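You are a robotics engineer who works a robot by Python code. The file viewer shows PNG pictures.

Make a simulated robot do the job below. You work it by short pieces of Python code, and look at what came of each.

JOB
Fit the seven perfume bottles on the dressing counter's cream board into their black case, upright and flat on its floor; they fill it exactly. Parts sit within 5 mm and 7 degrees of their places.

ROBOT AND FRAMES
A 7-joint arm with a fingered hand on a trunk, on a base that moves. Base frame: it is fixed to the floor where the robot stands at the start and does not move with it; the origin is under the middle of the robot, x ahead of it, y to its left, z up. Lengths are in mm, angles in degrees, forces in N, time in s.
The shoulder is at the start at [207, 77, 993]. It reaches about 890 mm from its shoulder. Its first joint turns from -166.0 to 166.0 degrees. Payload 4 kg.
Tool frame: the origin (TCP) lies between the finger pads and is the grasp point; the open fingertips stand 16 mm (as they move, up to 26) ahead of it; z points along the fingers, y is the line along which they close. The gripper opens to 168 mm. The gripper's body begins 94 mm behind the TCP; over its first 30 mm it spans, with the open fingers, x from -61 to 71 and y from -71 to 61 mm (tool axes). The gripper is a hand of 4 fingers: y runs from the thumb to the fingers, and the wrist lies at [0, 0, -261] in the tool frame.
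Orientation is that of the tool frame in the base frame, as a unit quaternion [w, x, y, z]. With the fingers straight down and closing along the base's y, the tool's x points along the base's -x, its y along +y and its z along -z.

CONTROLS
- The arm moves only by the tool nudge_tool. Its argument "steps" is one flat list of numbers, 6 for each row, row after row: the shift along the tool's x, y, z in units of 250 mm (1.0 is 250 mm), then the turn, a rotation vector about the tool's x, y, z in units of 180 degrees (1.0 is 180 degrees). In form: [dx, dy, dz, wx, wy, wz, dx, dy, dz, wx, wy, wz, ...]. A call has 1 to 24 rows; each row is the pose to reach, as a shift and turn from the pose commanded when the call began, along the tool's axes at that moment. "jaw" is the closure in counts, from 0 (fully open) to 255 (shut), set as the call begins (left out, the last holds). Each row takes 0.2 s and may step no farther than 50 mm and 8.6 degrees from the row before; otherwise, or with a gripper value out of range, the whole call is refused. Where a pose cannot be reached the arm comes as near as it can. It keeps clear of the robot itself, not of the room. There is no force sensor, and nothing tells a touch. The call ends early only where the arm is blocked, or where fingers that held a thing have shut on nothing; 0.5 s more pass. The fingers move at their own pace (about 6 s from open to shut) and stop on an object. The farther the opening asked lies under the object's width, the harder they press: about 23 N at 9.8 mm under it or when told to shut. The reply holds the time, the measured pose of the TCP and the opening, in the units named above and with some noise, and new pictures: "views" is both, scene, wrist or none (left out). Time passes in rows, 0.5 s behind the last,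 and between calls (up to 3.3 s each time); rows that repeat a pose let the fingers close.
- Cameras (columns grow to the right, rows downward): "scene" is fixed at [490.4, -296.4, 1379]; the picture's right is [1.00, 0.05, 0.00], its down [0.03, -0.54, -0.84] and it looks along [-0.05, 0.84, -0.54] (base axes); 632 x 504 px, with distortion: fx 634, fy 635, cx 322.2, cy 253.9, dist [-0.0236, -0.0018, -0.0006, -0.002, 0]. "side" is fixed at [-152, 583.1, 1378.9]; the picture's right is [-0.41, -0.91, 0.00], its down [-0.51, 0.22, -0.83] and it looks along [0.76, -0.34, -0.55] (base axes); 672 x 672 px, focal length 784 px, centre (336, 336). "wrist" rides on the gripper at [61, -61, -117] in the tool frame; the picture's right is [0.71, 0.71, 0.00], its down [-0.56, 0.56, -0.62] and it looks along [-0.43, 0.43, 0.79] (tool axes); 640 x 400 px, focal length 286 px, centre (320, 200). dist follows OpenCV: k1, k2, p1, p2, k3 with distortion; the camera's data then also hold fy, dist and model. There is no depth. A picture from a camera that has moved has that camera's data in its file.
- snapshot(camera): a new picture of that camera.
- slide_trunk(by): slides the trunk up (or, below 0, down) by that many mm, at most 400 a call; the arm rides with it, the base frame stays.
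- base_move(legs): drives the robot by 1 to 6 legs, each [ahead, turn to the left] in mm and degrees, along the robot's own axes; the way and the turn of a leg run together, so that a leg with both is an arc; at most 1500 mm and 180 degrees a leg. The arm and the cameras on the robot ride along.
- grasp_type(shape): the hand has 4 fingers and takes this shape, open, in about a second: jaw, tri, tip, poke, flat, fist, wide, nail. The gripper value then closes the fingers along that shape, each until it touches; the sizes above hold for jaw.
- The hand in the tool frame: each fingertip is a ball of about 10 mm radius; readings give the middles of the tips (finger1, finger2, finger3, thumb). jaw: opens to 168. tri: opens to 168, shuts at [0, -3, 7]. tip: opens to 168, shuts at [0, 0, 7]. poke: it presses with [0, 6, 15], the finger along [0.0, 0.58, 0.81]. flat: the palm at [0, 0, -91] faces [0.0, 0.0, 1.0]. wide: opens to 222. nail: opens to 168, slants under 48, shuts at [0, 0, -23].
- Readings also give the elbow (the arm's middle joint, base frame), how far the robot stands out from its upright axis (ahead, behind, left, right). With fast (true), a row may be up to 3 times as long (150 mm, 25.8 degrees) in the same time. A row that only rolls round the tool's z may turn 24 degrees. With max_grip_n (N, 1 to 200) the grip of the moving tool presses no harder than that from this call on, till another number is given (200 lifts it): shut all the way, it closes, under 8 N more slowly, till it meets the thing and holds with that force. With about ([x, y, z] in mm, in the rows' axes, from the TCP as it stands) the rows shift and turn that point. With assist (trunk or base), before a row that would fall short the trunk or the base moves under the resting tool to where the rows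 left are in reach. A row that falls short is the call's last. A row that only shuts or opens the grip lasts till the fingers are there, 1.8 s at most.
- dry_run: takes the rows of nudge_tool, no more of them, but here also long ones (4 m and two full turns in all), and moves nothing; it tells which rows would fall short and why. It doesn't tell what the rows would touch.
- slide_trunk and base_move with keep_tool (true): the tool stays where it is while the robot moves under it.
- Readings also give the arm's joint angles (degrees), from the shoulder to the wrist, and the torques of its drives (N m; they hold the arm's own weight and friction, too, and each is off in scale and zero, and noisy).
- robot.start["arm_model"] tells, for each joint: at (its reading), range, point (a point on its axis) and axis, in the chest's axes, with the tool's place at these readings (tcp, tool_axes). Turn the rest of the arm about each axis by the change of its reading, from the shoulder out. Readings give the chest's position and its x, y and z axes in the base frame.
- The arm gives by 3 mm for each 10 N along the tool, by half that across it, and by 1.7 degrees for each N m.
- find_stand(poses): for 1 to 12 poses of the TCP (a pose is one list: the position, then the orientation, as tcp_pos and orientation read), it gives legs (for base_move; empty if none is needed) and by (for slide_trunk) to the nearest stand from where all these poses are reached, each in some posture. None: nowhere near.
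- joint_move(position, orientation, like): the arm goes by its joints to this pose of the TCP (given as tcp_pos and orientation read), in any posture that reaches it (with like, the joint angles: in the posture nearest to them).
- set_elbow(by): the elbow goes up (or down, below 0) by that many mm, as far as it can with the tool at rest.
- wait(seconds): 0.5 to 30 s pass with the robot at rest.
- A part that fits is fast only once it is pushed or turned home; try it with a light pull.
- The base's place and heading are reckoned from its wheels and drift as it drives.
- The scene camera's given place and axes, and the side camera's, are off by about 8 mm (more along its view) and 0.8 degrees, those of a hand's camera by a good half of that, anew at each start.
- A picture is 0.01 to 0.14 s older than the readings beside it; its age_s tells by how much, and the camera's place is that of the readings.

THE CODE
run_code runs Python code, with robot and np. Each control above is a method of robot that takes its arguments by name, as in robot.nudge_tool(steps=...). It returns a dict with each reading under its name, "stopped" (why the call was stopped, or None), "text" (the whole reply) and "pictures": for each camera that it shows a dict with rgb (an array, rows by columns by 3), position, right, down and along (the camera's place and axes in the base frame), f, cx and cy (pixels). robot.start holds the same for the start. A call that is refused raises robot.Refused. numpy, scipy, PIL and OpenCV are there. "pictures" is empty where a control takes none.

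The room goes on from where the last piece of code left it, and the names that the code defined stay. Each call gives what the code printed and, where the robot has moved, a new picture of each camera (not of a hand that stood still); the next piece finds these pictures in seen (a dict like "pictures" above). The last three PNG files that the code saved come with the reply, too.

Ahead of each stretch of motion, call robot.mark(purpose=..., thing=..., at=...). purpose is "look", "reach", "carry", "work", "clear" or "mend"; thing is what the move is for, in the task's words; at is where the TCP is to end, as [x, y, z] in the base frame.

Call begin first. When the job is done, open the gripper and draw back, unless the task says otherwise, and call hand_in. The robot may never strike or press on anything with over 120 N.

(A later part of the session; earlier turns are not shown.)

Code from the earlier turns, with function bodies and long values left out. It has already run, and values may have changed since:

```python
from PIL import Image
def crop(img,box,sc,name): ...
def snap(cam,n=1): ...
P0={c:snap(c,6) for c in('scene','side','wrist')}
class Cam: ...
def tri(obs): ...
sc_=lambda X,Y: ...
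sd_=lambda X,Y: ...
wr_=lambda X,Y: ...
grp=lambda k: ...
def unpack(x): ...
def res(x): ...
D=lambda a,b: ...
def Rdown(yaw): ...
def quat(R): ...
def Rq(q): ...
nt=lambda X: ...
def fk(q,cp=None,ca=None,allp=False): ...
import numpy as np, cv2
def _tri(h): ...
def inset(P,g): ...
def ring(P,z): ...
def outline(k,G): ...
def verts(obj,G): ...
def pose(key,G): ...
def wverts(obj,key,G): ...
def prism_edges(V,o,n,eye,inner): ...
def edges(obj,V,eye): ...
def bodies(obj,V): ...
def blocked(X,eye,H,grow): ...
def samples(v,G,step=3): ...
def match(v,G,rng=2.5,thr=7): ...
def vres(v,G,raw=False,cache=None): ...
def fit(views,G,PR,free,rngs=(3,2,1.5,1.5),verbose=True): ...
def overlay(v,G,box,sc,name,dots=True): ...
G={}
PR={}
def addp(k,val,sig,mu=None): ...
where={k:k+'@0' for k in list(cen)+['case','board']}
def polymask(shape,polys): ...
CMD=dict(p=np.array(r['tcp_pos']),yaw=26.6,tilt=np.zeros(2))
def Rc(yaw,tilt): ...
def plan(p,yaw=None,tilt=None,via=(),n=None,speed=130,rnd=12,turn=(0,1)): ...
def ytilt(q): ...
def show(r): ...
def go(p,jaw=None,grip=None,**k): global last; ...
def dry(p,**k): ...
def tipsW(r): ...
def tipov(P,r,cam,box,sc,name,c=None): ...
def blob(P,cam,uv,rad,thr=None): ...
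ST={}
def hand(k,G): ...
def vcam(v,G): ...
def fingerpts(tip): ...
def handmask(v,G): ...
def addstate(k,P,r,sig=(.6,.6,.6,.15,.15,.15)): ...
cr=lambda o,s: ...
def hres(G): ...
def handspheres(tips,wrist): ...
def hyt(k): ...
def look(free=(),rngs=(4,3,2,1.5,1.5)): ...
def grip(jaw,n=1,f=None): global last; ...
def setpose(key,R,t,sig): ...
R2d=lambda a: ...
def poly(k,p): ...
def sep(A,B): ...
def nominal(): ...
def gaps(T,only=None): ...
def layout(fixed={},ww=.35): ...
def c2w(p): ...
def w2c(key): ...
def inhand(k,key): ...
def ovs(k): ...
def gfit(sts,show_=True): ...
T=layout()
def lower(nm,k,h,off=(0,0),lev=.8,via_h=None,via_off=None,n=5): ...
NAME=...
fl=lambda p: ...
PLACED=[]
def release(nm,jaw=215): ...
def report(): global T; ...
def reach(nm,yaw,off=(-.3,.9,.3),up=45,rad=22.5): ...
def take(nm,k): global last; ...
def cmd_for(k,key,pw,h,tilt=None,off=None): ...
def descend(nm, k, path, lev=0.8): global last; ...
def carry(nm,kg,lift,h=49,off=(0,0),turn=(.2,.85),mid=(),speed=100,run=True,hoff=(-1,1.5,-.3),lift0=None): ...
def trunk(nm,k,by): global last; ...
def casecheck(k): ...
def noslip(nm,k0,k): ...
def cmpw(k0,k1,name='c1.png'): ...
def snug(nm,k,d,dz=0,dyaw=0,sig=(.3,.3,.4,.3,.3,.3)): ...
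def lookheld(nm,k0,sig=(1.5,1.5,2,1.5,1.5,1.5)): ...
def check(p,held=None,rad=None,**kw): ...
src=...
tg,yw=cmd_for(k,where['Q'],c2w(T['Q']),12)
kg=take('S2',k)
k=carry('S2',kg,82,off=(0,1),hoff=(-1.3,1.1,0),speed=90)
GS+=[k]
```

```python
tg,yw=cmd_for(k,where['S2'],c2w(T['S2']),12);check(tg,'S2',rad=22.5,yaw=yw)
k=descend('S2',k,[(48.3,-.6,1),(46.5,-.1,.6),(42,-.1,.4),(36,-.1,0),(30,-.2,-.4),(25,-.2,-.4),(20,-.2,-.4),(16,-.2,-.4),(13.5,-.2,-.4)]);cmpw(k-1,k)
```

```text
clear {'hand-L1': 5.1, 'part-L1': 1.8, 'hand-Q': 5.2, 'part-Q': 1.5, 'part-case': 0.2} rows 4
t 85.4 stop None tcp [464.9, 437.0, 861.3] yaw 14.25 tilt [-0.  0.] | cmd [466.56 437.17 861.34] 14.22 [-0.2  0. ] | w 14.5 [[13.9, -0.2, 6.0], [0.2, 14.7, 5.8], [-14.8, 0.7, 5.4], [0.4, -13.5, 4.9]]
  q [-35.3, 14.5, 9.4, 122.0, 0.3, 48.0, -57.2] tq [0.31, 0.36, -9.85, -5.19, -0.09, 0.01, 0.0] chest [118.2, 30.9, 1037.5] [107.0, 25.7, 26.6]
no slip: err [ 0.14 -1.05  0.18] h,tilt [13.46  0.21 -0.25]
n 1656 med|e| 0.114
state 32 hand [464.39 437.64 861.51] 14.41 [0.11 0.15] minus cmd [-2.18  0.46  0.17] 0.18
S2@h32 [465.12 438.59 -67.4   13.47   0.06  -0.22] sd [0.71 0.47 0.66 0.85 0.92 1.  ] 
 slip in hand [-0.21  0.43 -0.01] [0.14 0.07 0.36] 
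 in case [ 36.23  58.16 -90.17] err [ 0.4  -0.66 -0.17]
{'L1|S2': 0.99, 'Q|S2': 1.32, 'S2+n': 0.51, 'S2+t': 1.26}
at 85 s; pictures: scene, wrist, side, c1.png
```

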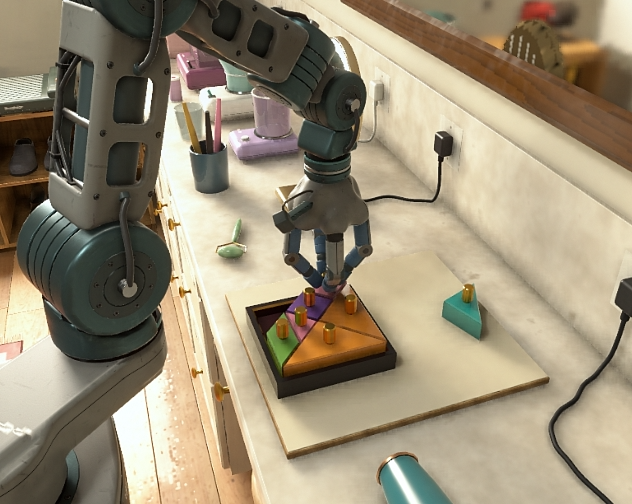

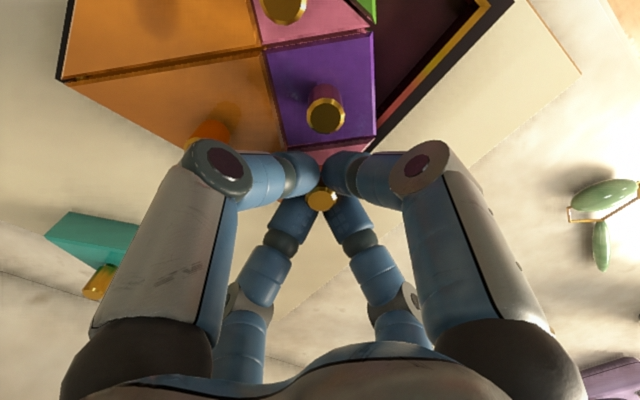

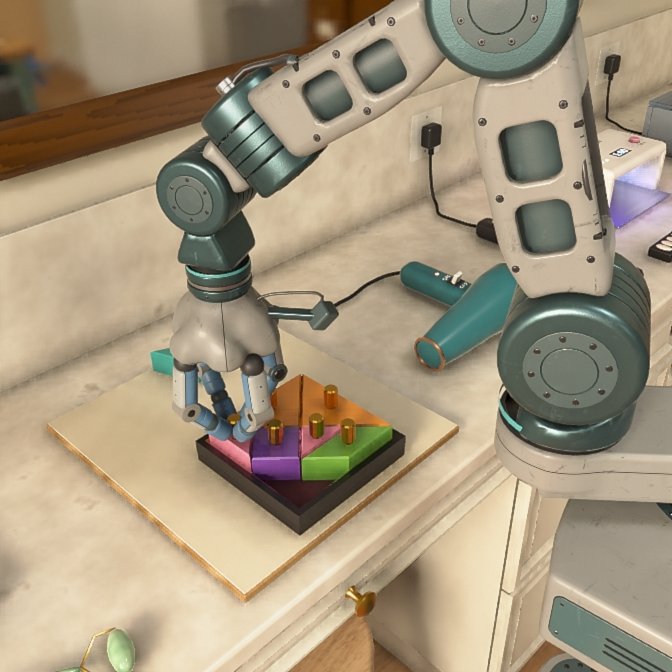

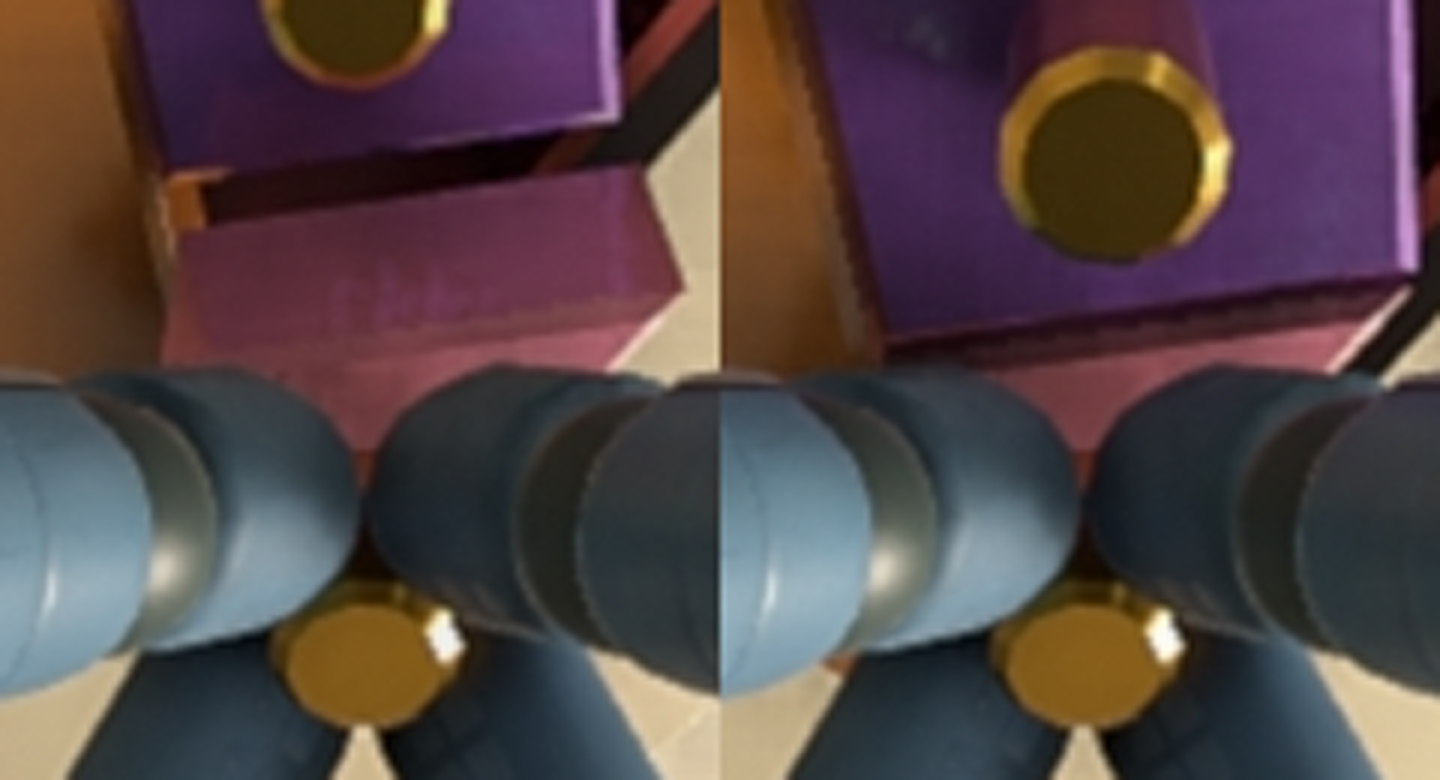

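```python
k=snug('S2',k,(-.2,.3),dz=-1.9)
assert G[where['S2']][3]<13 and np.abs(w2c(where['S2'])-T['S2']).max()<1.9
release('S2')
k=reach('M',2,off=(-2,1.7,.3),up=46);ovs(k)
```

```text
t 86.1 stop None tcp [464.4, 438.3, 860.1] yaw 14.25 tilt [-0.  0.] | cmd [466.26 437.37 859.44] 14.22 [-0.2  0. ] | w 14.5 [[13.9, -0.2, 6.0], [0.2, 14.7, 5.8], [-14.8, 0.7, 5.4], [0.4, -13.5, 4.9]]
  q [-35.4, 14.5, 9.7, 121.9, 0.3, 47.7, -57.1] tq [-0.25, -0.14, -9.13, -5.39, -0.11, 0.1, 0.05] chest [118.1, 30.8, 1037.6] [107.0, 25.7, 26.6]
no slip: err [ 0.5  -0.03 -0.21] h,tilt [11.91  0.07 -0.23]
n 1660 med|e| 0.114
state 33 hand [464.21 438.26 859.94] 14.37 [0.11 0.14] minus cmd [-2.05  0.88  0.5 ] 0.15
S2@h33 [464.87 439.16 -67.44  11.97   0.06  -0.24] sd [0.28 0.23 0.34 0.28 0.28 0.3 ] 
 slip in hand [ 0.11 -0.04 -0.07] [ 0.   -0.    0.01] 
 in case [ 36.21  58.78 -90.21] err [ 0.38 -0.05 -0.21]
t 87.4 stop None tcp [465.3, 438.1, 859.1] yaw 14.25 tilt [-0.  0.] | cmd [466.26 437.37 859.44] 14.22 [-0.2  0. ] | w 25.7 [[21.7, -0.3, 6.5], [0.1, 22.2, 7.3], [-22.3, 0.7, 6.3], [0.5, -22.4, 6.0]]
  q [-35.3, 14.5, 9.8, 122.0, 0.3, 47.6, -57.2] tq [-0.13, 0.15, -9.56, -5.27, -0.1, 0.08, 0.03] chest [118.2, 30.8, 1037.5] [107.0, 25.7, 26.6]
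clear {'hand-L1': 5.0, 'hand-M': 3.9, 'hand-S2': 3.9, 'hand-Q': 5.1} rows 16
t 91.1 stop None tcp [664.2, 437.4, 848.4] yaw 2.18 tilt [-0.  0.] | cmd [666.45 435.86 848.83] 2.0 [-0.2  0. ] | w 26.7 [[22.2, -0.1, 7.1], [0.0, 23.4, 6.6], [-22.3, 0.7, 6.3], [0.8, -23.2, 6.7]]
  q [-21.4, 14.2, 38.2, 80.0, 0.1, 61.0, -58.5] tq [-0.4, 0.56, -15.71, -5.68, -0.07, 0.0, 0.05] chest [118.2, 30.8, 1037.7] [107.0, 25.7, 26.6]
n 1478 med|e| 0.125
state 34 hand [664.4  437.44 849.11] 2.14 [0.05 0.08] minus cmd [-2.05  1.58  0.28] 0.14 e [-0.07 -0.5   0.53  0.03  0.08 -0.04] cam-derived [664.74 438.48 848.76]
cap minus hand [0.05 0.12]
placed {'L1': array([ 47.94,  -0.54, 180.01]), 'L2': array([ -0.32, -47.78,  90.14]), 'P': array([-53.96, -18.  ,  89.95]), 'S1': array([-23.52,  -2.04,  -0.07]), 'Q': array([  0.45,  34.17, -44.67]), 'S2': array([ 36.17,  58.16, -90.2 ])} {'L1+n': -0.13, 'L1+t': 2.19, 'L1-t': 1.11, 'L1|L2': 2.08, 'L1|S1': 2.86, 'L1|Q': 0.96, 'L1|S2': 0.96, 'L2+n': 1.91, 'L2-n': 1.39, 'L2-t': -0.13, 'L2|P': 2.0, 'L2|S1': -0.08, 'L2|Q': 1.67, 'P-n': -0.33, 'P-t': 1.2, 'P|S1': 2.05, 'P|Q': 2.76, 'S1|Q': 1.89, 'Q+t': 2.12, 'Q|S2': 1.54, 'S2+n': 0.56, 'S2+t': 1.25}
plan {'M': array([-47.42,  47.42, 135.  ])} {'L1+n': -0.13, 'L1+t': 2.19, 'L1-t': 1.11, 'L1|L2': 2.08, 'L1|S1': 2.86, 'L1|Q': 0.96, 'L1|S2': 0.96, 'L2+n': 1.91, 'L2-n': 1.39, 'L2-t': -0.13, 'L2|P': 2.0, 'L2|S1': -0.08, 'L2|Q': 1.67, 'P-n': -0.33, 'P-t': 1.2, 'P|S1': 2.05, 'P|Q': 2.76, 'P|M': 1.12, 'S1|Q': 1.89, 'S1|M': 3.75, 'Q+t': 2.12, 'Q|S2': 1.54, 'Q|M': 2.55, 'S2+n': 0.56, 'S2+t': 1.25, 'S2|M': 3.31, 'M+t': 0.37, 'M-n': 0.37}
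at 91 s; pictures: scene, wrist, side, c1.png, c2.png, c3.png
```

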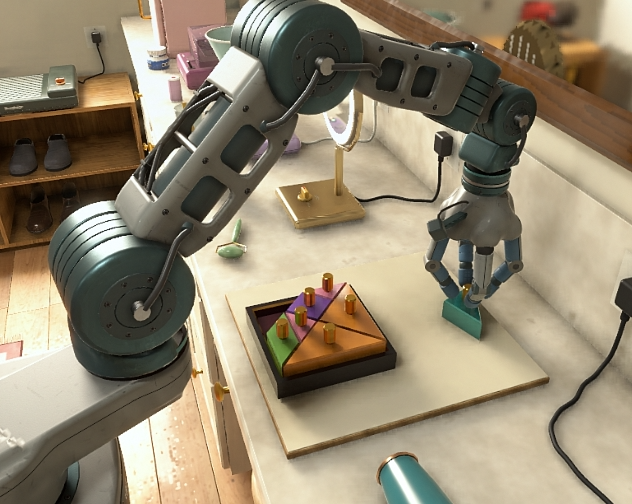

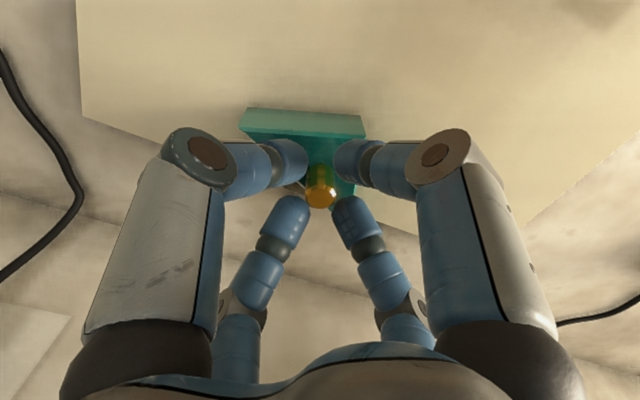

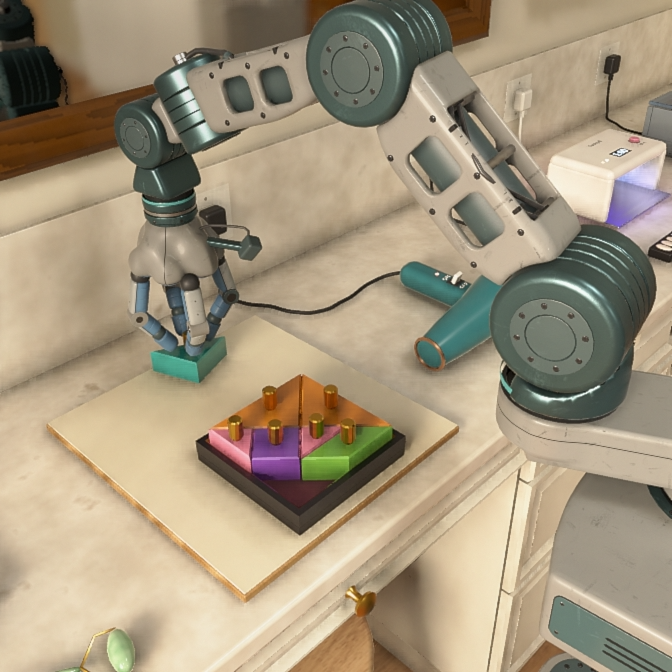

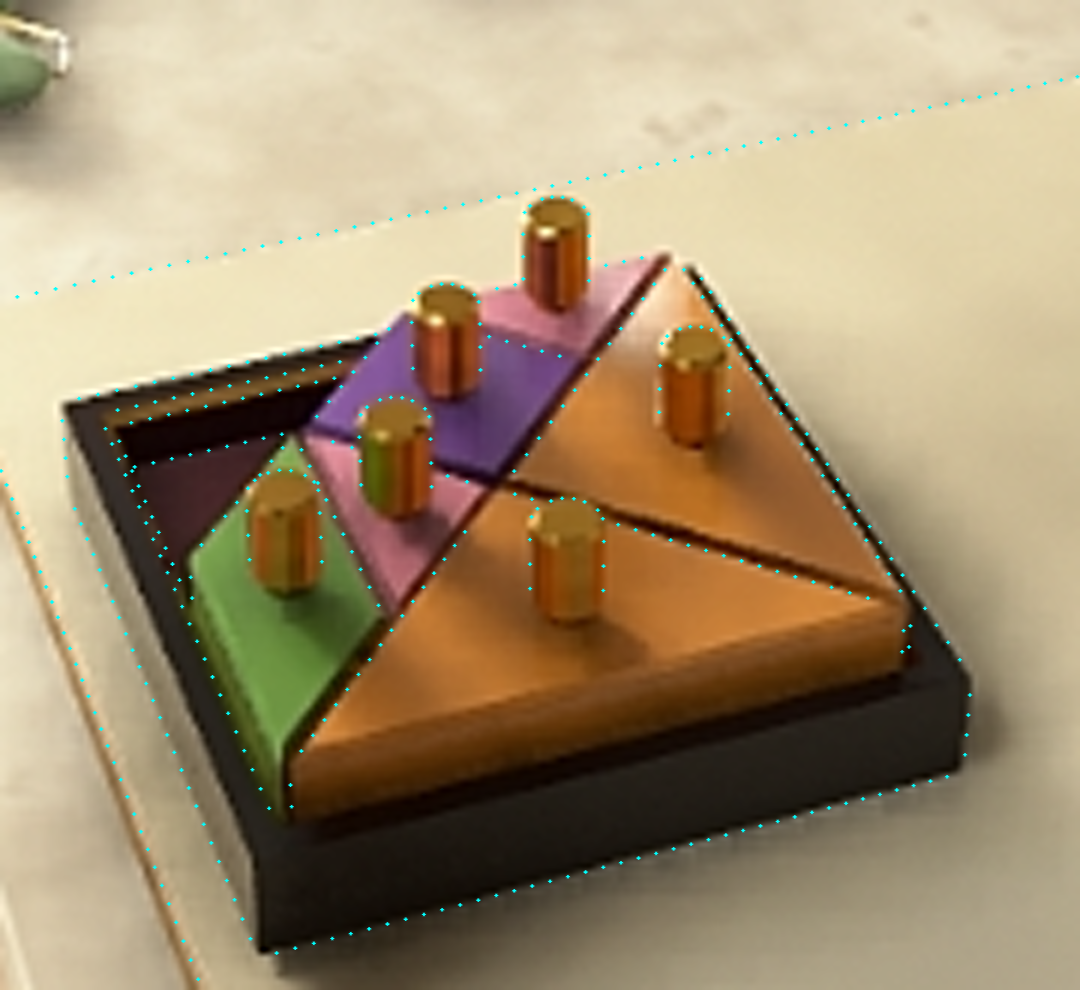

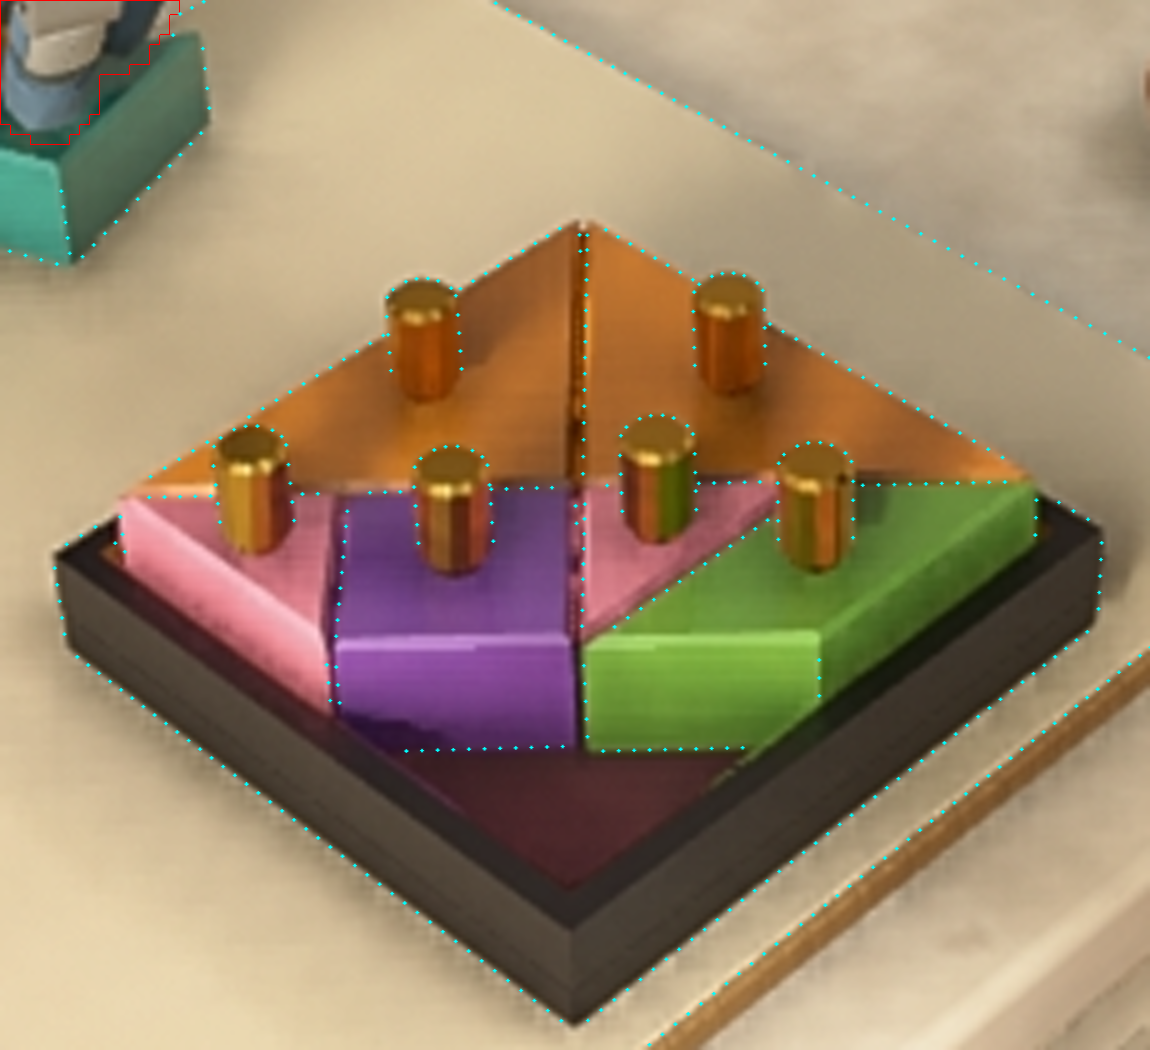

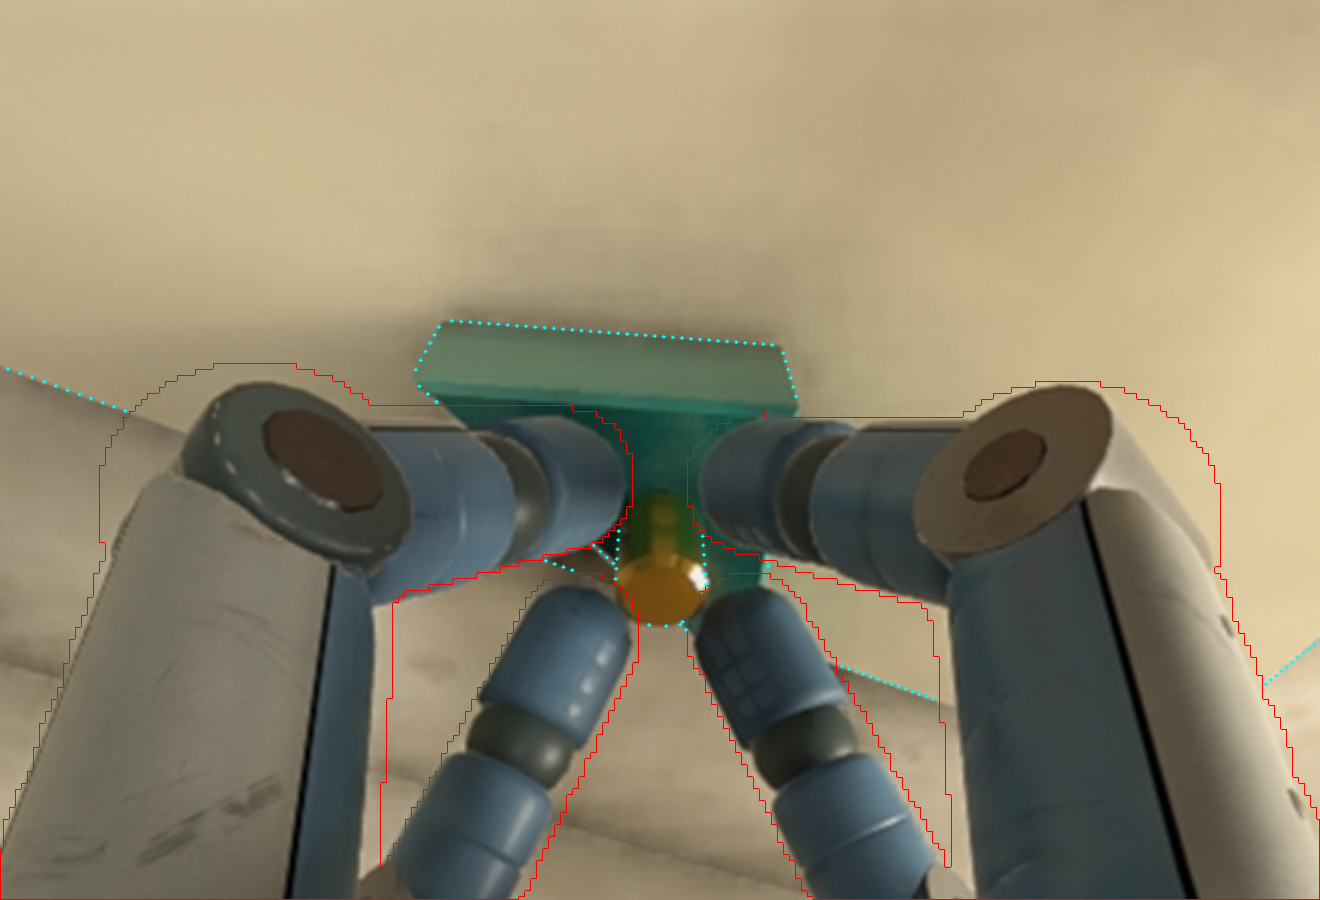

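```python
GS+=[k];gfit(GS,False)
kg=take('M',k)
k=carry('M',kg,82,off=(-.6,.6),hoff=(-1.7,1.2,-.2),lift0=66,mid=[(570,422)])
GS+=[k];gfit(GS,False);report();print(G[where['M']],w2c(where['M'])-T['M'],G['gM'],G['g'])
```

```text
n 29835 med|e| 0.108
t 92.5 stop None tcp [664.3, 437.3, 848.0] yaw 2.18 tilt [-0.  0.] | cmd [666.45 435.86 848.83] 2.0 [-0.2  0. ] | w 13.2 [[15.2, 1.1, 7.0], [0.3, 13.4, 6.1], [-14.1, 0.0, 6.4], [0.0, -15.2, 6.4]]
  q [-21.4, 14.3, 38.3, 80.0, 0.1, 61.0, -58.5] tq [-0.05, 0.16, -15.83, -6.26, -0.07, 0.09, 0.03] chest [118.3, 30.9, 1037.7] [107.0, 25.7, 26.6]
n 1488 med|e| 0.117
state 35 hand [664.35 437.47 848.92] 2.14 [0.03 0.13] minus cmd [-2.1   1.61  0.08] 0.14 e [-0.2  -0.41  0.71  0.01  0.11 -0.04] cam-derived [664.78 438.45 848.41]
[664.88 437.01 176.2    0.48  -0.35  -0.56] [ 0.43 -0.62 -1.63  0.48 -0.35 -0.56]
[392.64 396.04 897.64] -16.406739930274824
clear {'part-L1': 13.9, 'part-S1': 7.5, 'part-S2': 6.7, 'part-Q': 8.2, 'part-P': 7.3} rows 21
floor: every row is in reach
t 97.1 stop None tcp [390.7, 395.5, 896.0] yaw -16.33 tilt [-0.1   0.13] | cmd [392.64 396.04 897.64] -16.41 [-0.2  0. ] | w 13.3 [[14.0, -0.1, 6.7], [0.3, 13.4, 6.1], [-14.1, 0.0, 6.4], [0.0, -15.2, 6.4]]
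  q [-45.0, 24.4, -9.2, 135.3, 0.3, 53.3, -26.7] tq [-0.48, 0.16, -6.28, -5.57, -0.06, 0.01, 0.05] chest [118.1, 30.8, 1037.7] [107.0, 25.7, 26.6]
no slip: err [-0.82  0.19 -0.1 ] h,tilt [48.18 -0.73 -0.36]
n 1756 med|e| 0.152
state 36 hand [391.08 396.89 896.64] -16.37 [-0.12  0.19] minus cmd [-1.56  0.85 -1.  ] 0.04
M@h36 [391.04 396.17 157.42  49.01  -0.53   0.01] sd [0.13 0.13 0.16 0.17 0.35 0.37] 
 slip in hand [ 0.33 -0.03 -0.81] [-0.07  0.38  0.27] 
 in case [-48.5   47.72 134.63] err [-1.08  0.3  -0.37]
n 31594 med|e| 0.11
placed {'L1': array([ 47.92,  -0.49, 179.93]), 'L2': array([ -0.22, -47.84,  90.11]), 'P': array([-53.83, -18.13,  90.04]), 'S1': array([-23.52,  -1.97,   0.07]), 'Q': array([  0.54,  34.36, -44.71]), 'S2': array([ 36.21,  58.09, -90.19])} {'L1+n': -0.16, 'L1+t': 2.18, 'L1-t': 1.15, 'L1|L2': 2.0, 'L1|S1': 2.83, 'L1|Q': 0.92, 'L1|S2': 0.92, 'L2+n': 1.84, 'L2-n': 1.49, 'L2-t': -0.11, 'L2|P': 1.89, 'L2|S1': 0.11, 'L2|Q': 1.78, 'P-n': -0.16, 'P-t': 1.04, 'P|S1': 1.94, 'P|Q': 2.78, 'S1|Q': 2.12, 'Q+t': 1.94, 'Q|S2': 1.33, 'S2+n': 0.53, 'S2+t': 1.35}
plan {'M': array([-47.37,  47.37, 135.  ])} {'L1+n': -0.16, 'L1+t': 2.18, 'L1-t': 1.15, 'L1|L2': 2.0, 'L1|S1': 2.83, 'L1|Q': 0.92, 'L1|S2': 0.92, 'L2+n': 1.84, 'L2-n': 1.49, 'L2-t': -0.11, 'L2|P': 1.89, 'L2|S1': 0.11, 'L2|Q': 1.78, 'P-n': -0.16, 'P-t': 1.04, 'P|S1': 1.94, 'P|Q': 2.78, 'P|M': 1.19, 'S1|Q': 2.12, 'S1|M': 3.6, 'Q+t': 1.94, 'Q|S2': 1.33, 'Q|M': 2.43, 'S2+n': 0.53, 'S2+t': 1.35, 'S2|M': 3.34, 'M+t': 0.43, 'M-n': 0.43}
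[391.01 396.05 157.44  49.02  -0.57   0.05] [-1.15  0.32 -0.36] [-0.02] [0.48]
at 97 s; pictures: scene, wrist, side, c1.png, c2.png, c3.png
```

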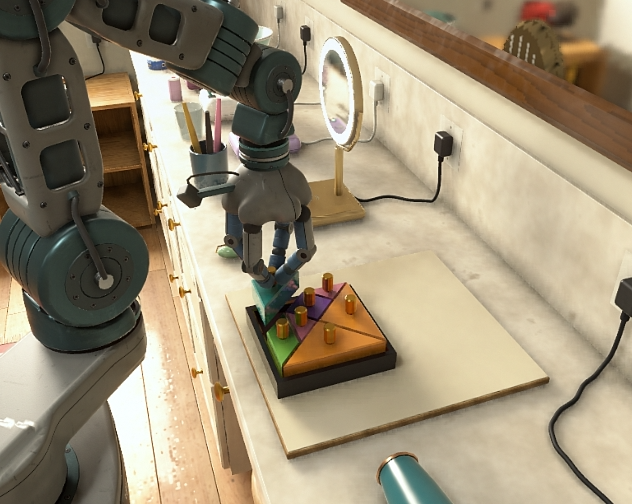

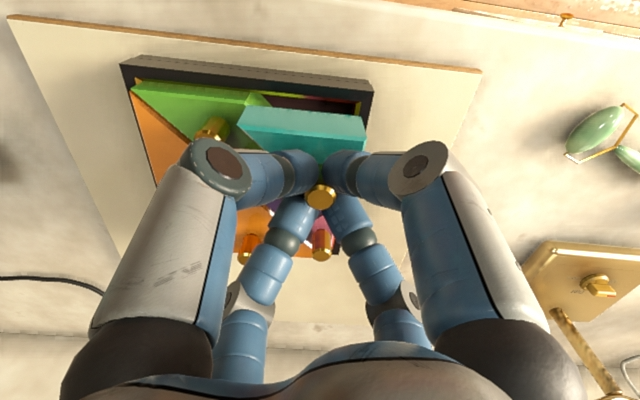

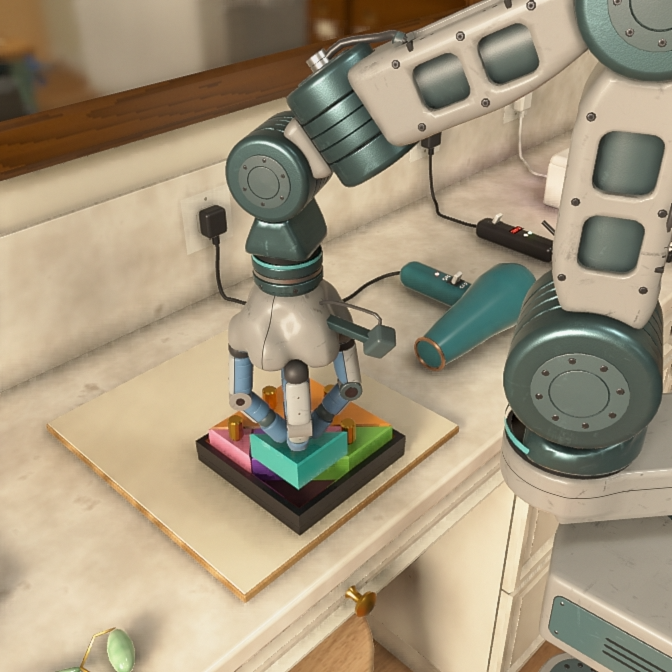

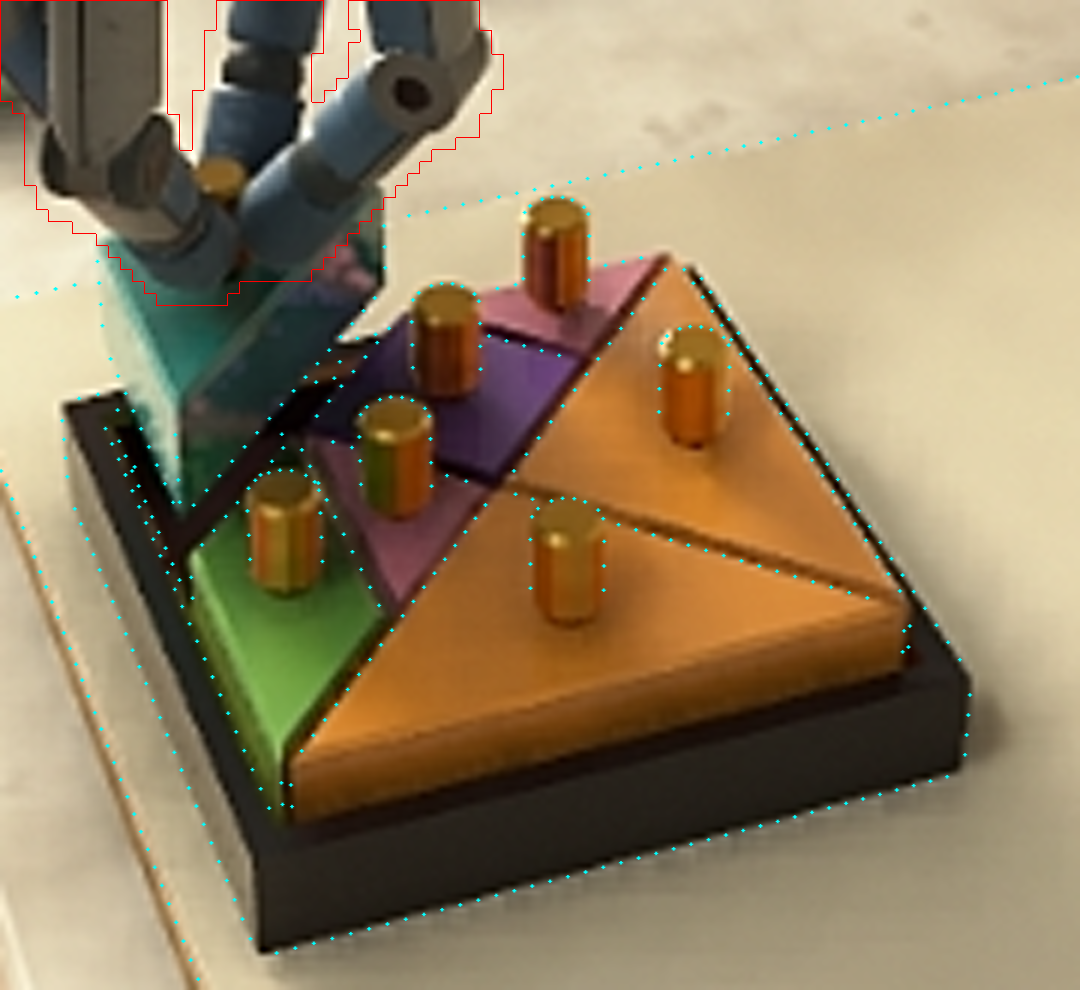

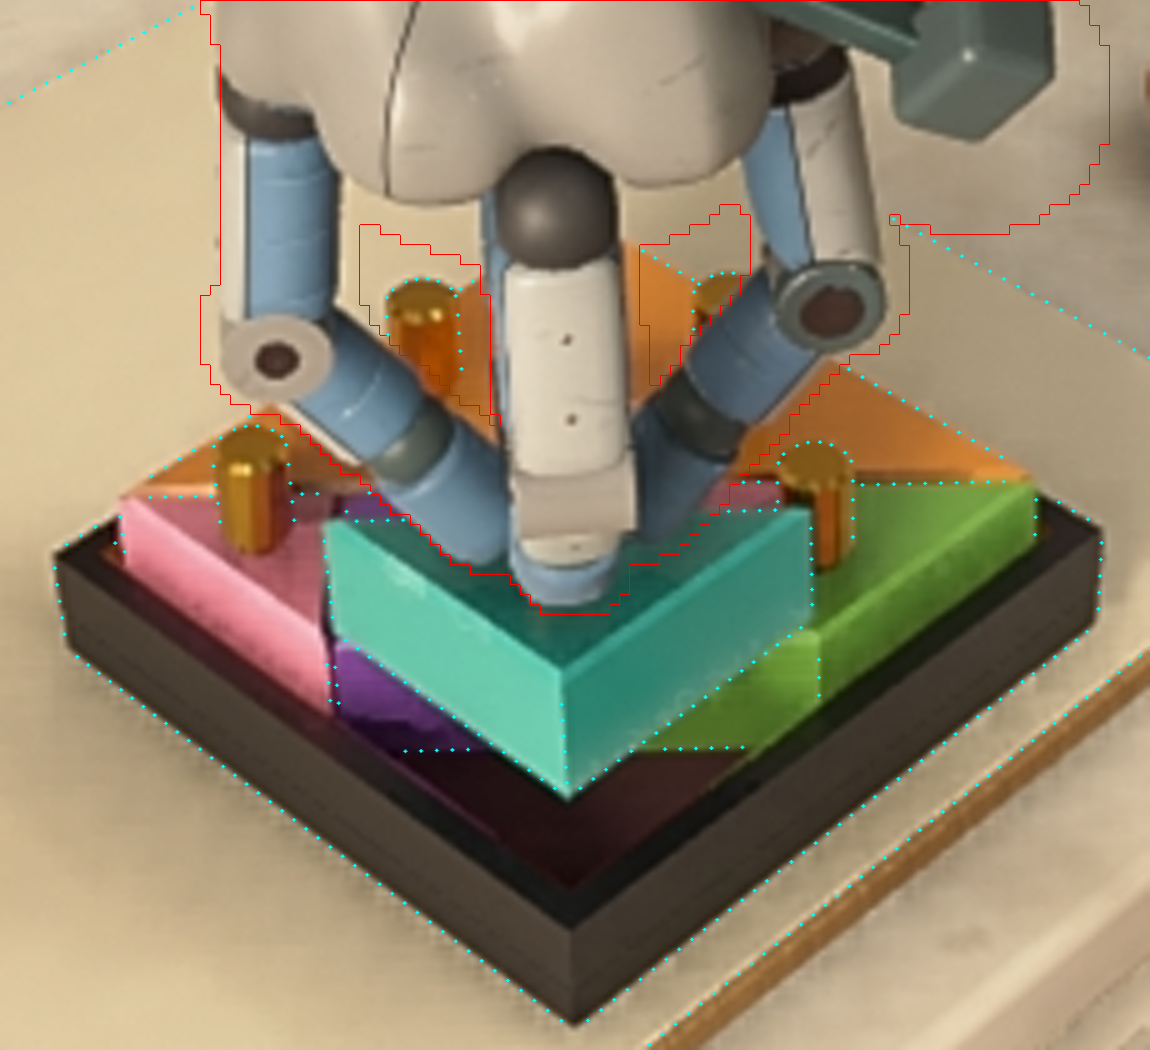

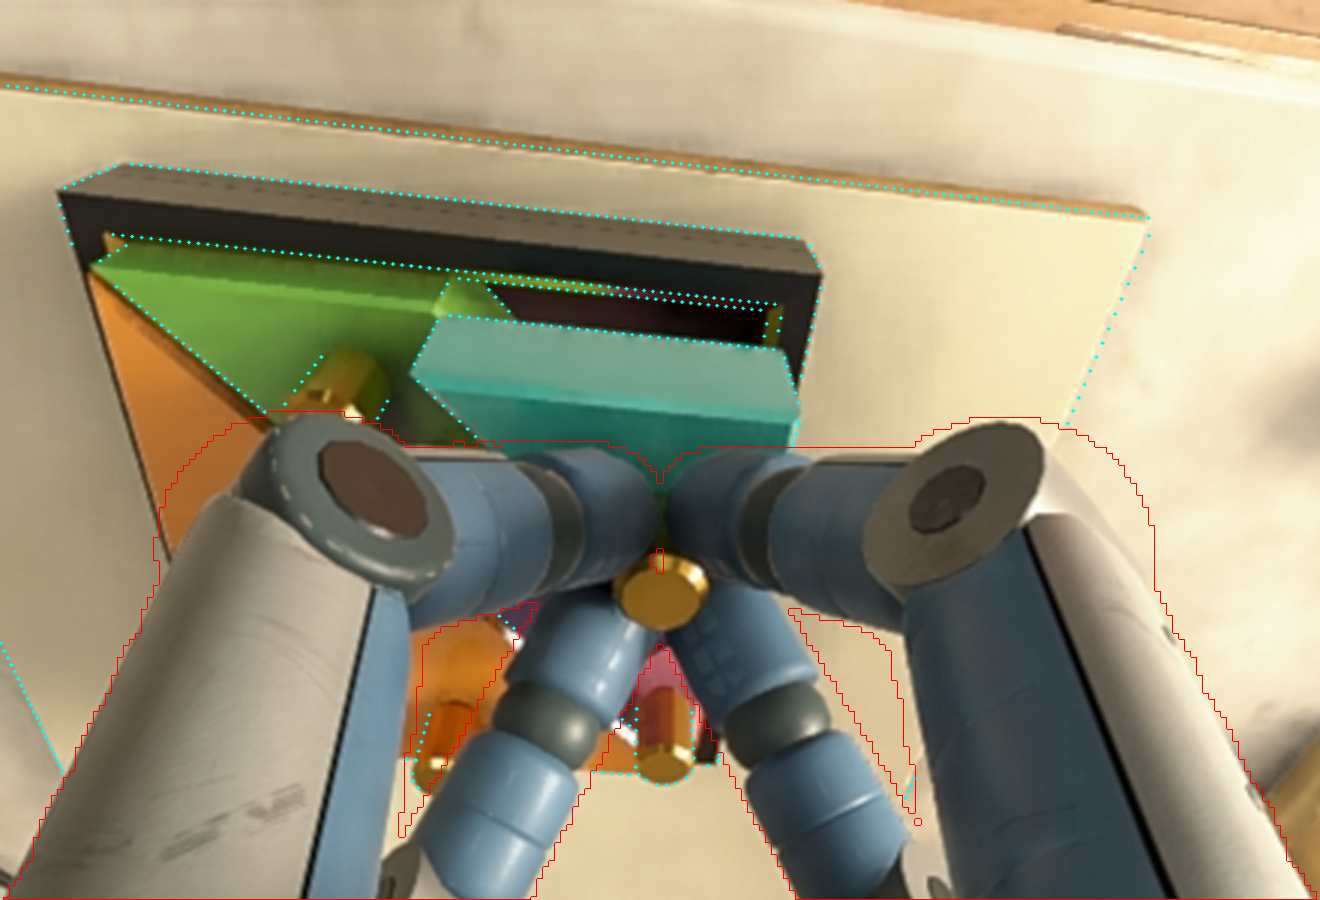

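```python
tg,yw=cmd_for(k,where['M'],c2w(T['M']),12);check(tg,'M',rad=22.5,yaw=yw)
k=descend('M',k,[(48.5,-.9,.4),(46.5,-.5,.5),(42,-.3,.3),(36,0,.1),(30,.25,-.1),(25,.25,-.1),(20,.25,-.1),(16,.25,-.1),(13.5,.25,-.1)]);cmpw(k-1,k)
```

```text
clear {'hand-S1': 4.8, 'part-S1': 2.0, 'part-S2': 2.0, 'hand-Q': 4.8, 'part-Q': 2.4, 'hand-P': 5.6, 'part-P': 1.2, 'part-case': -0.0} rows 4
t 99.4 stop None tcp [390.2, 396.7, 862.5] yaw -16.33 tilt [ 0.42 -0.29] | cmd [394.06 395.77 862.13] -16.05 [ 0.26 -0.04] | w 13.3 [[14.0, -0.1, 6.7], [0.3, 13.4, 6.1], [-14.1, 0.0, 6.4], [0.0, -15.2, 6.4]]
  q [-44.7, 24.1, -4.8, 139.1, 0.2, 44.5, -26.6] tq [-0.44, 0.05, -6.57, -5.58, -0.08, 0.06, 0.04] chest [118.2, 30.9, 1037.7] [107.0, 25.7, 26.6]
no slip: err [ 0.07  0.53 -0.29] h,tilt [14.21 -0.01 -0.4 ]
n 1577 med|e| 0.14
state 37 hand [391.7  396.9  861.88] -16.28 [ 0.45 -0.23] minus cmd [-2.36  1.13 -0.25] -0.23
M@h37 [391.97 396.48 157.26  13.88  -0.42  -0.34] sd [0.33 0.26 0.35 0.33 0.57 0.82] 
 slip in hand [ 0.02 -0.26  0.33] [ 0.41 -0.07  0.24] 
 in case [-47.47  47.72 134.46] err [-0.1   0.34 -0.54]
{'P|M': 1.52, 'S1|M': 3.93, 'Q|M': 2.29, 'S2|M': 3.18, 'M+t': -0.13, 'M-n': -0.1}
at 99 s; pictures: scene, wrist, side, c1.png
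```

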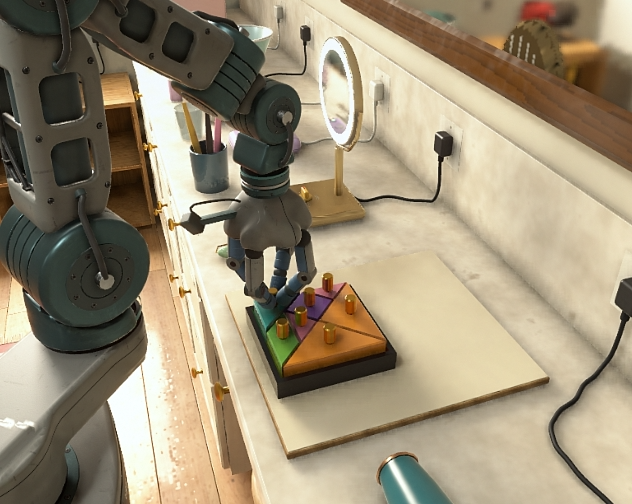

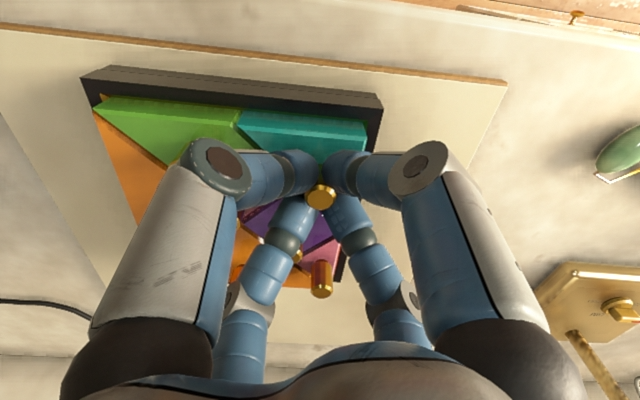

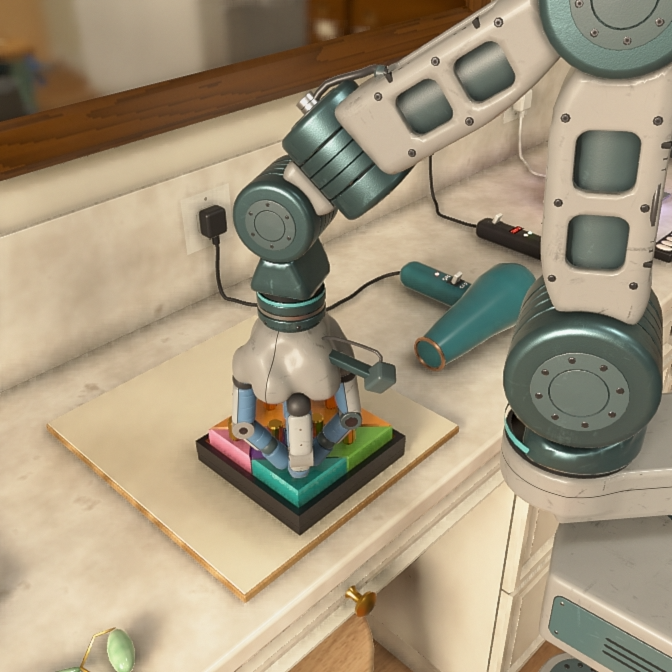

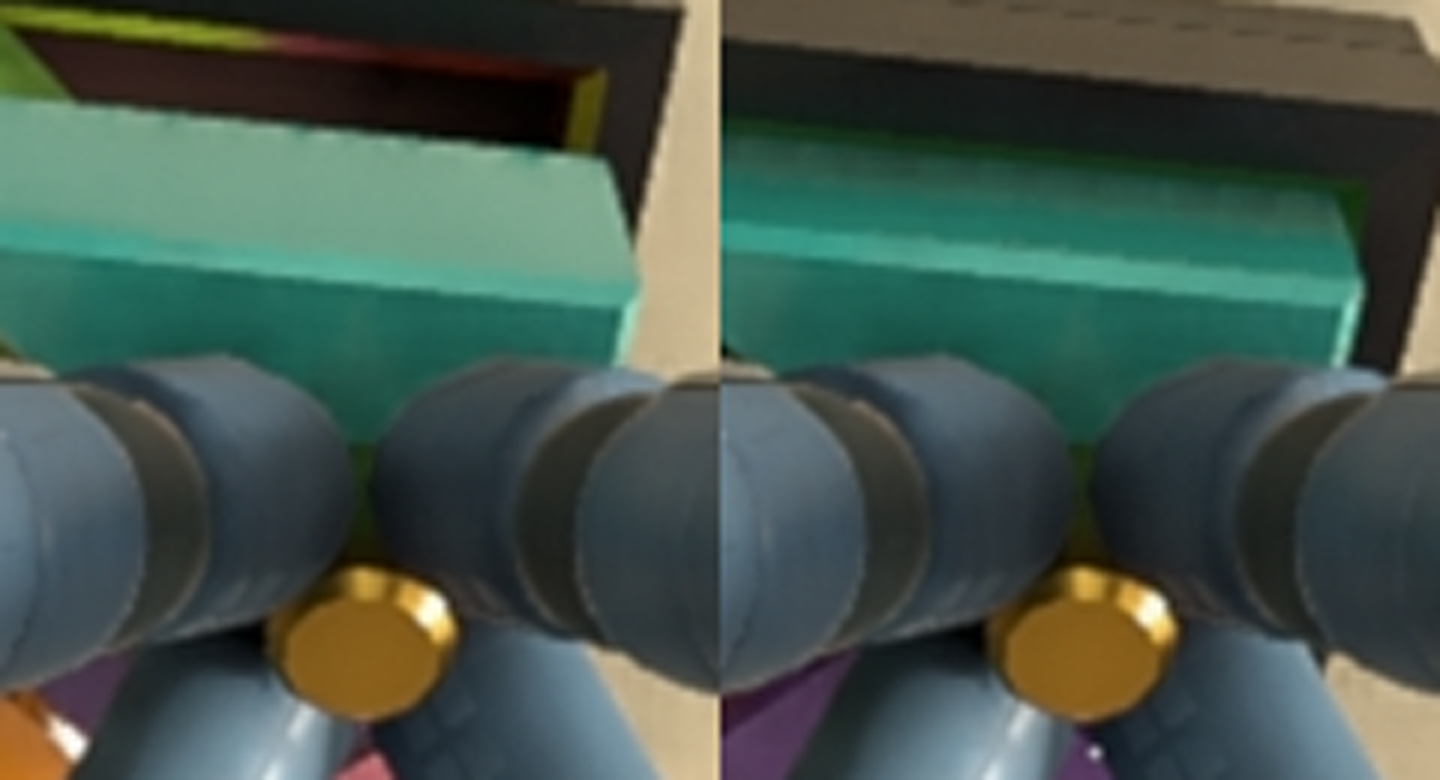

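```python
k=snug('M',k,(.2,-.3),dz=-2.5,dyaw=.3)
assert G[where['M']][3]<13 and np.abs(w2c(where['M'])-T['M']).max()<1.9
release('M')
end=np.array([345,385,1070.]);robot.mark(purpose='clear',thing=NAME['M'],at=fl(end))
go(CMD['p']+[0,0,40],n=3)
assert dry(end,n=10).startswith('every')
go(end,n=10,jaw=0,tilt=[-.2,0])
k=look([where[p] for p in PLACED]);report();casecheck(k)
vs=[dict(v,objs=dict(v['objs'])) for v in ST[k]['V']]
for p in PLACED:
    addp(p+'@cf',G[where[p]],[2,2,2,3,1,1])
    for v in vs:v['objs'][p]=p+'@cf'
SD=fit(vs,G,PR,[p+'@cf' for p in PLACED]);N=nominal()
for p in PLACED:print(p,'off place',w2c(p+'@c')-N[p],'height,tilt',G[p+'@cf'][3:],'sd',SD[p+'@cf'][3:])
crop(vs[0]['pic']['rgb'],(235,255,415,405),6,'c1.png');crop(vs[1]['pic']['rgb'],(185,360,415,540),5,'c2.png')
Image.fromarray(np.hstack([cv2.absdiff(vs[0]['pic']['rgb'],P0['scene']['rgb']),cv2.absdiff(vs[1]['pic']['rgb'],P0['side']['rgb'])[168:]])).save('c3.png')
```

```text
t 99.9 stop None tcp [393.3, 395.5, 858.8] yaw -15.63 tilt [ 0.45 -0.06] | cmd [394.36 395.57 859.63] -15.75 [ 0.26 -0.04] | w 13.6 [[14.0, -0.1, 6.7], [0.3, 13.4, 6.1], [-14.1, 0.0, 6.4], [0.0, -15.2, 6.4]]
  q [-44.5, 23.9, -4.4, 139.3, 0.1, 44.0, -27.2] tq [0.21, 0.08, -6.42, -5.0, -0.23, 0.16, 0.03] chest [118.2, 30.8, 1037.7] [107.0, 25.7, 26.6]
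no slip: err [ 0.08 -0.41  0.01] h,tilt [11.62 -0.47 -0.27]
n 1579 med|e| 0.139
state 38 hand [392.23 396.3  859.61] -15.72 [ 0.41 -0.15] minus cmd [-2.12  0.73 -0.02] 0.03
M@h38 [392.41 395.96 157.65  11.68  -0.46  -0.3 ] sd [0.18 0.15 0.24 0.24 0.26 0.28] 
 slip in hand [ 0.06  0.11 -0.07] [-0.02 -0.03  0.17] 
 in case [-47.27  47.07 134.85] err [ 0.1  -0.3  -0.15]
t 100.9 stop None tcp [392.2, 397.1, 858.6] yaw -15.74 tilt [ 0.57 -0.08] | cmd [394.36 395.57 859.63] -15.75 [ 0.26 -0.04] | w 27.8 [[22.9, -0.1, 6.4], [-0.2, 22.5, 6.8], [-23.0, -0.5, 5.1], [-0.3, -23.1, 6.3]]
  q [-44.5, 23.9, -4.2, 139.2, 0.1, 43.8, -27.1] tq [-0.13, 0.23, -6.58, -4.99, -0.11, 0.06, 0.03] chest [118.2, 30.8, 1037.6] [107.0, 25.7, 26.6]
t 101.9 stop None tcp [392.7, 395.9, 898.8] yaw -15.63 tilt [ 0.42 -0.29] | cmd [394.36 395.57 899.63] -15.75 [ 0.26 -0.04] | w 27.9 [[22.9, -0.1, 6.4], [-0.2, 22.5, 6.8], [-23.0, -0.5, 5.1], [-0.3, -23.1, 6.3]]
  q [-46.1, 26.5, -9.5, 135.4, 0.1, 52.9, -28.1] tq [0.18, -0.09, -5.33, -5.81, -0.01, 0.09, 0.04] chest [118.1, 30.8, 1037.9] [107.0, 25.7, 26.6]
t 104.9 stop None tcp [343.3, 384.7, 1068.2] yaw -15.87 tilt [0.26 0.2 ] | cmd [ 345.  385. 1070.] -15.75 [-0.2  0. ] | w 166.9 [[92.9, 0.0, 7.9], [0.5, 92.9, 7.4], [-92.2, -0.5, 5.5], [0.3, -93.7, 5.7]]
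  q [-49.8, 24.6, -24.6, 113.2, 2.0, 90.7, -24.3] tq [0.06, -0.18, -3.08, -6.12, -0.04, 0.03, -0.01] chest [118.2, 30.8, 1037.9] [107.0, 25.7, 26.6]
n 1803 med|e| 0.132
state 39 hand [ 342.69  385.09 1068.88] -15.82 [0.16 0.28] minus cmd [-2.31  0.09 -1.12] -0.08 e [-0.67 -0.63  0.51 -0.09  0.05 -0.02] cam-derived [ 343.43  386.75 1068.54]
placed {'L1': array([ 47.93,  -0.59, 180.04]), 'L2': array([ -0.25, -47.85,  90.06]), 'P': array([-53.98, -18.02,  89.98]), 'S1': array([-23.53,  -1.9 ,  -0.03]), 'Q': array([  0.42,  34.16, -44.49]), 'S2': array([ 36.05,  58.18, -90.32]), 'M': array([-47.5 ,  47.45, 135.1 ])} {'L1+n': -0.13, 'L1+t': 2.23, 'L1-t': 1.09, 'L1|L2': 2.15, 'L1|S1': 2.69, 'L1|Q': 0.93, 'L1|S2': 0.98, 'L2+n': 1.89, 'L2-n': 1.43, 'L2-t': -0.07, 'L2|P': 2.05, 'L2|S1': 0.14, 'L2|Q': 1.66, 'P-n': -0.32, 'P-t': 1.17, 'P|S1': 2.08, 'P|Q': 2.76, 'P|M': 1.09, 'S1|Q': 1.71, 'S1|M': 3.72, 'Q+t': 2.13, 'Q|S2': 1.37, 'Q|M': 2.62, 'S2+n': 0.67, 'S2+t': 1.18, 'S2|M': 3.36, 'M+t': 0.27, 'M-n': 0.26}
case shift [ 0.08  0.03 -0.  ]
n 1808 med|e| 0.129
L1 off place [ 1.03 -0.59  0.04] height,tilt [-0.11  0.15  0.17] sd [0.21 0.29 0.41]
L2 off place [-0.25 -0.94  0.06] height,tilt [-0.04  0.15  0.07] sd [0.14 0.34 0.24]
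P off place [-1.22 -0.43 -0.02] height,tilt [0.01 0.17 0.07] sd [0.19 0.33 0.5 ]
S1 off place [-0.08 -1.9  -0.03] height,tilt [-0.04 -0.16  0.06] sd [0.27 0.56 0.7 ]
Q off place [ 0.42 -1.01  0.51] height,tilt [ 0.16 -0.22 -0.13] sd [0.22 0.52 0.47]
S2 off place [ 0.87 -0.45 -0.32] height,tilt [-0.1   0.28 -0.33] sd [0.25 0.59 0.58]
M off place [-0.59  0.55  0.1 ] height,tilt [-0.11  0.05 -0.01] sd [0.2  0.35 0.44]
at 105 s; pictures: scene, wrist, side, c1.png, c2.png, c3.png
```

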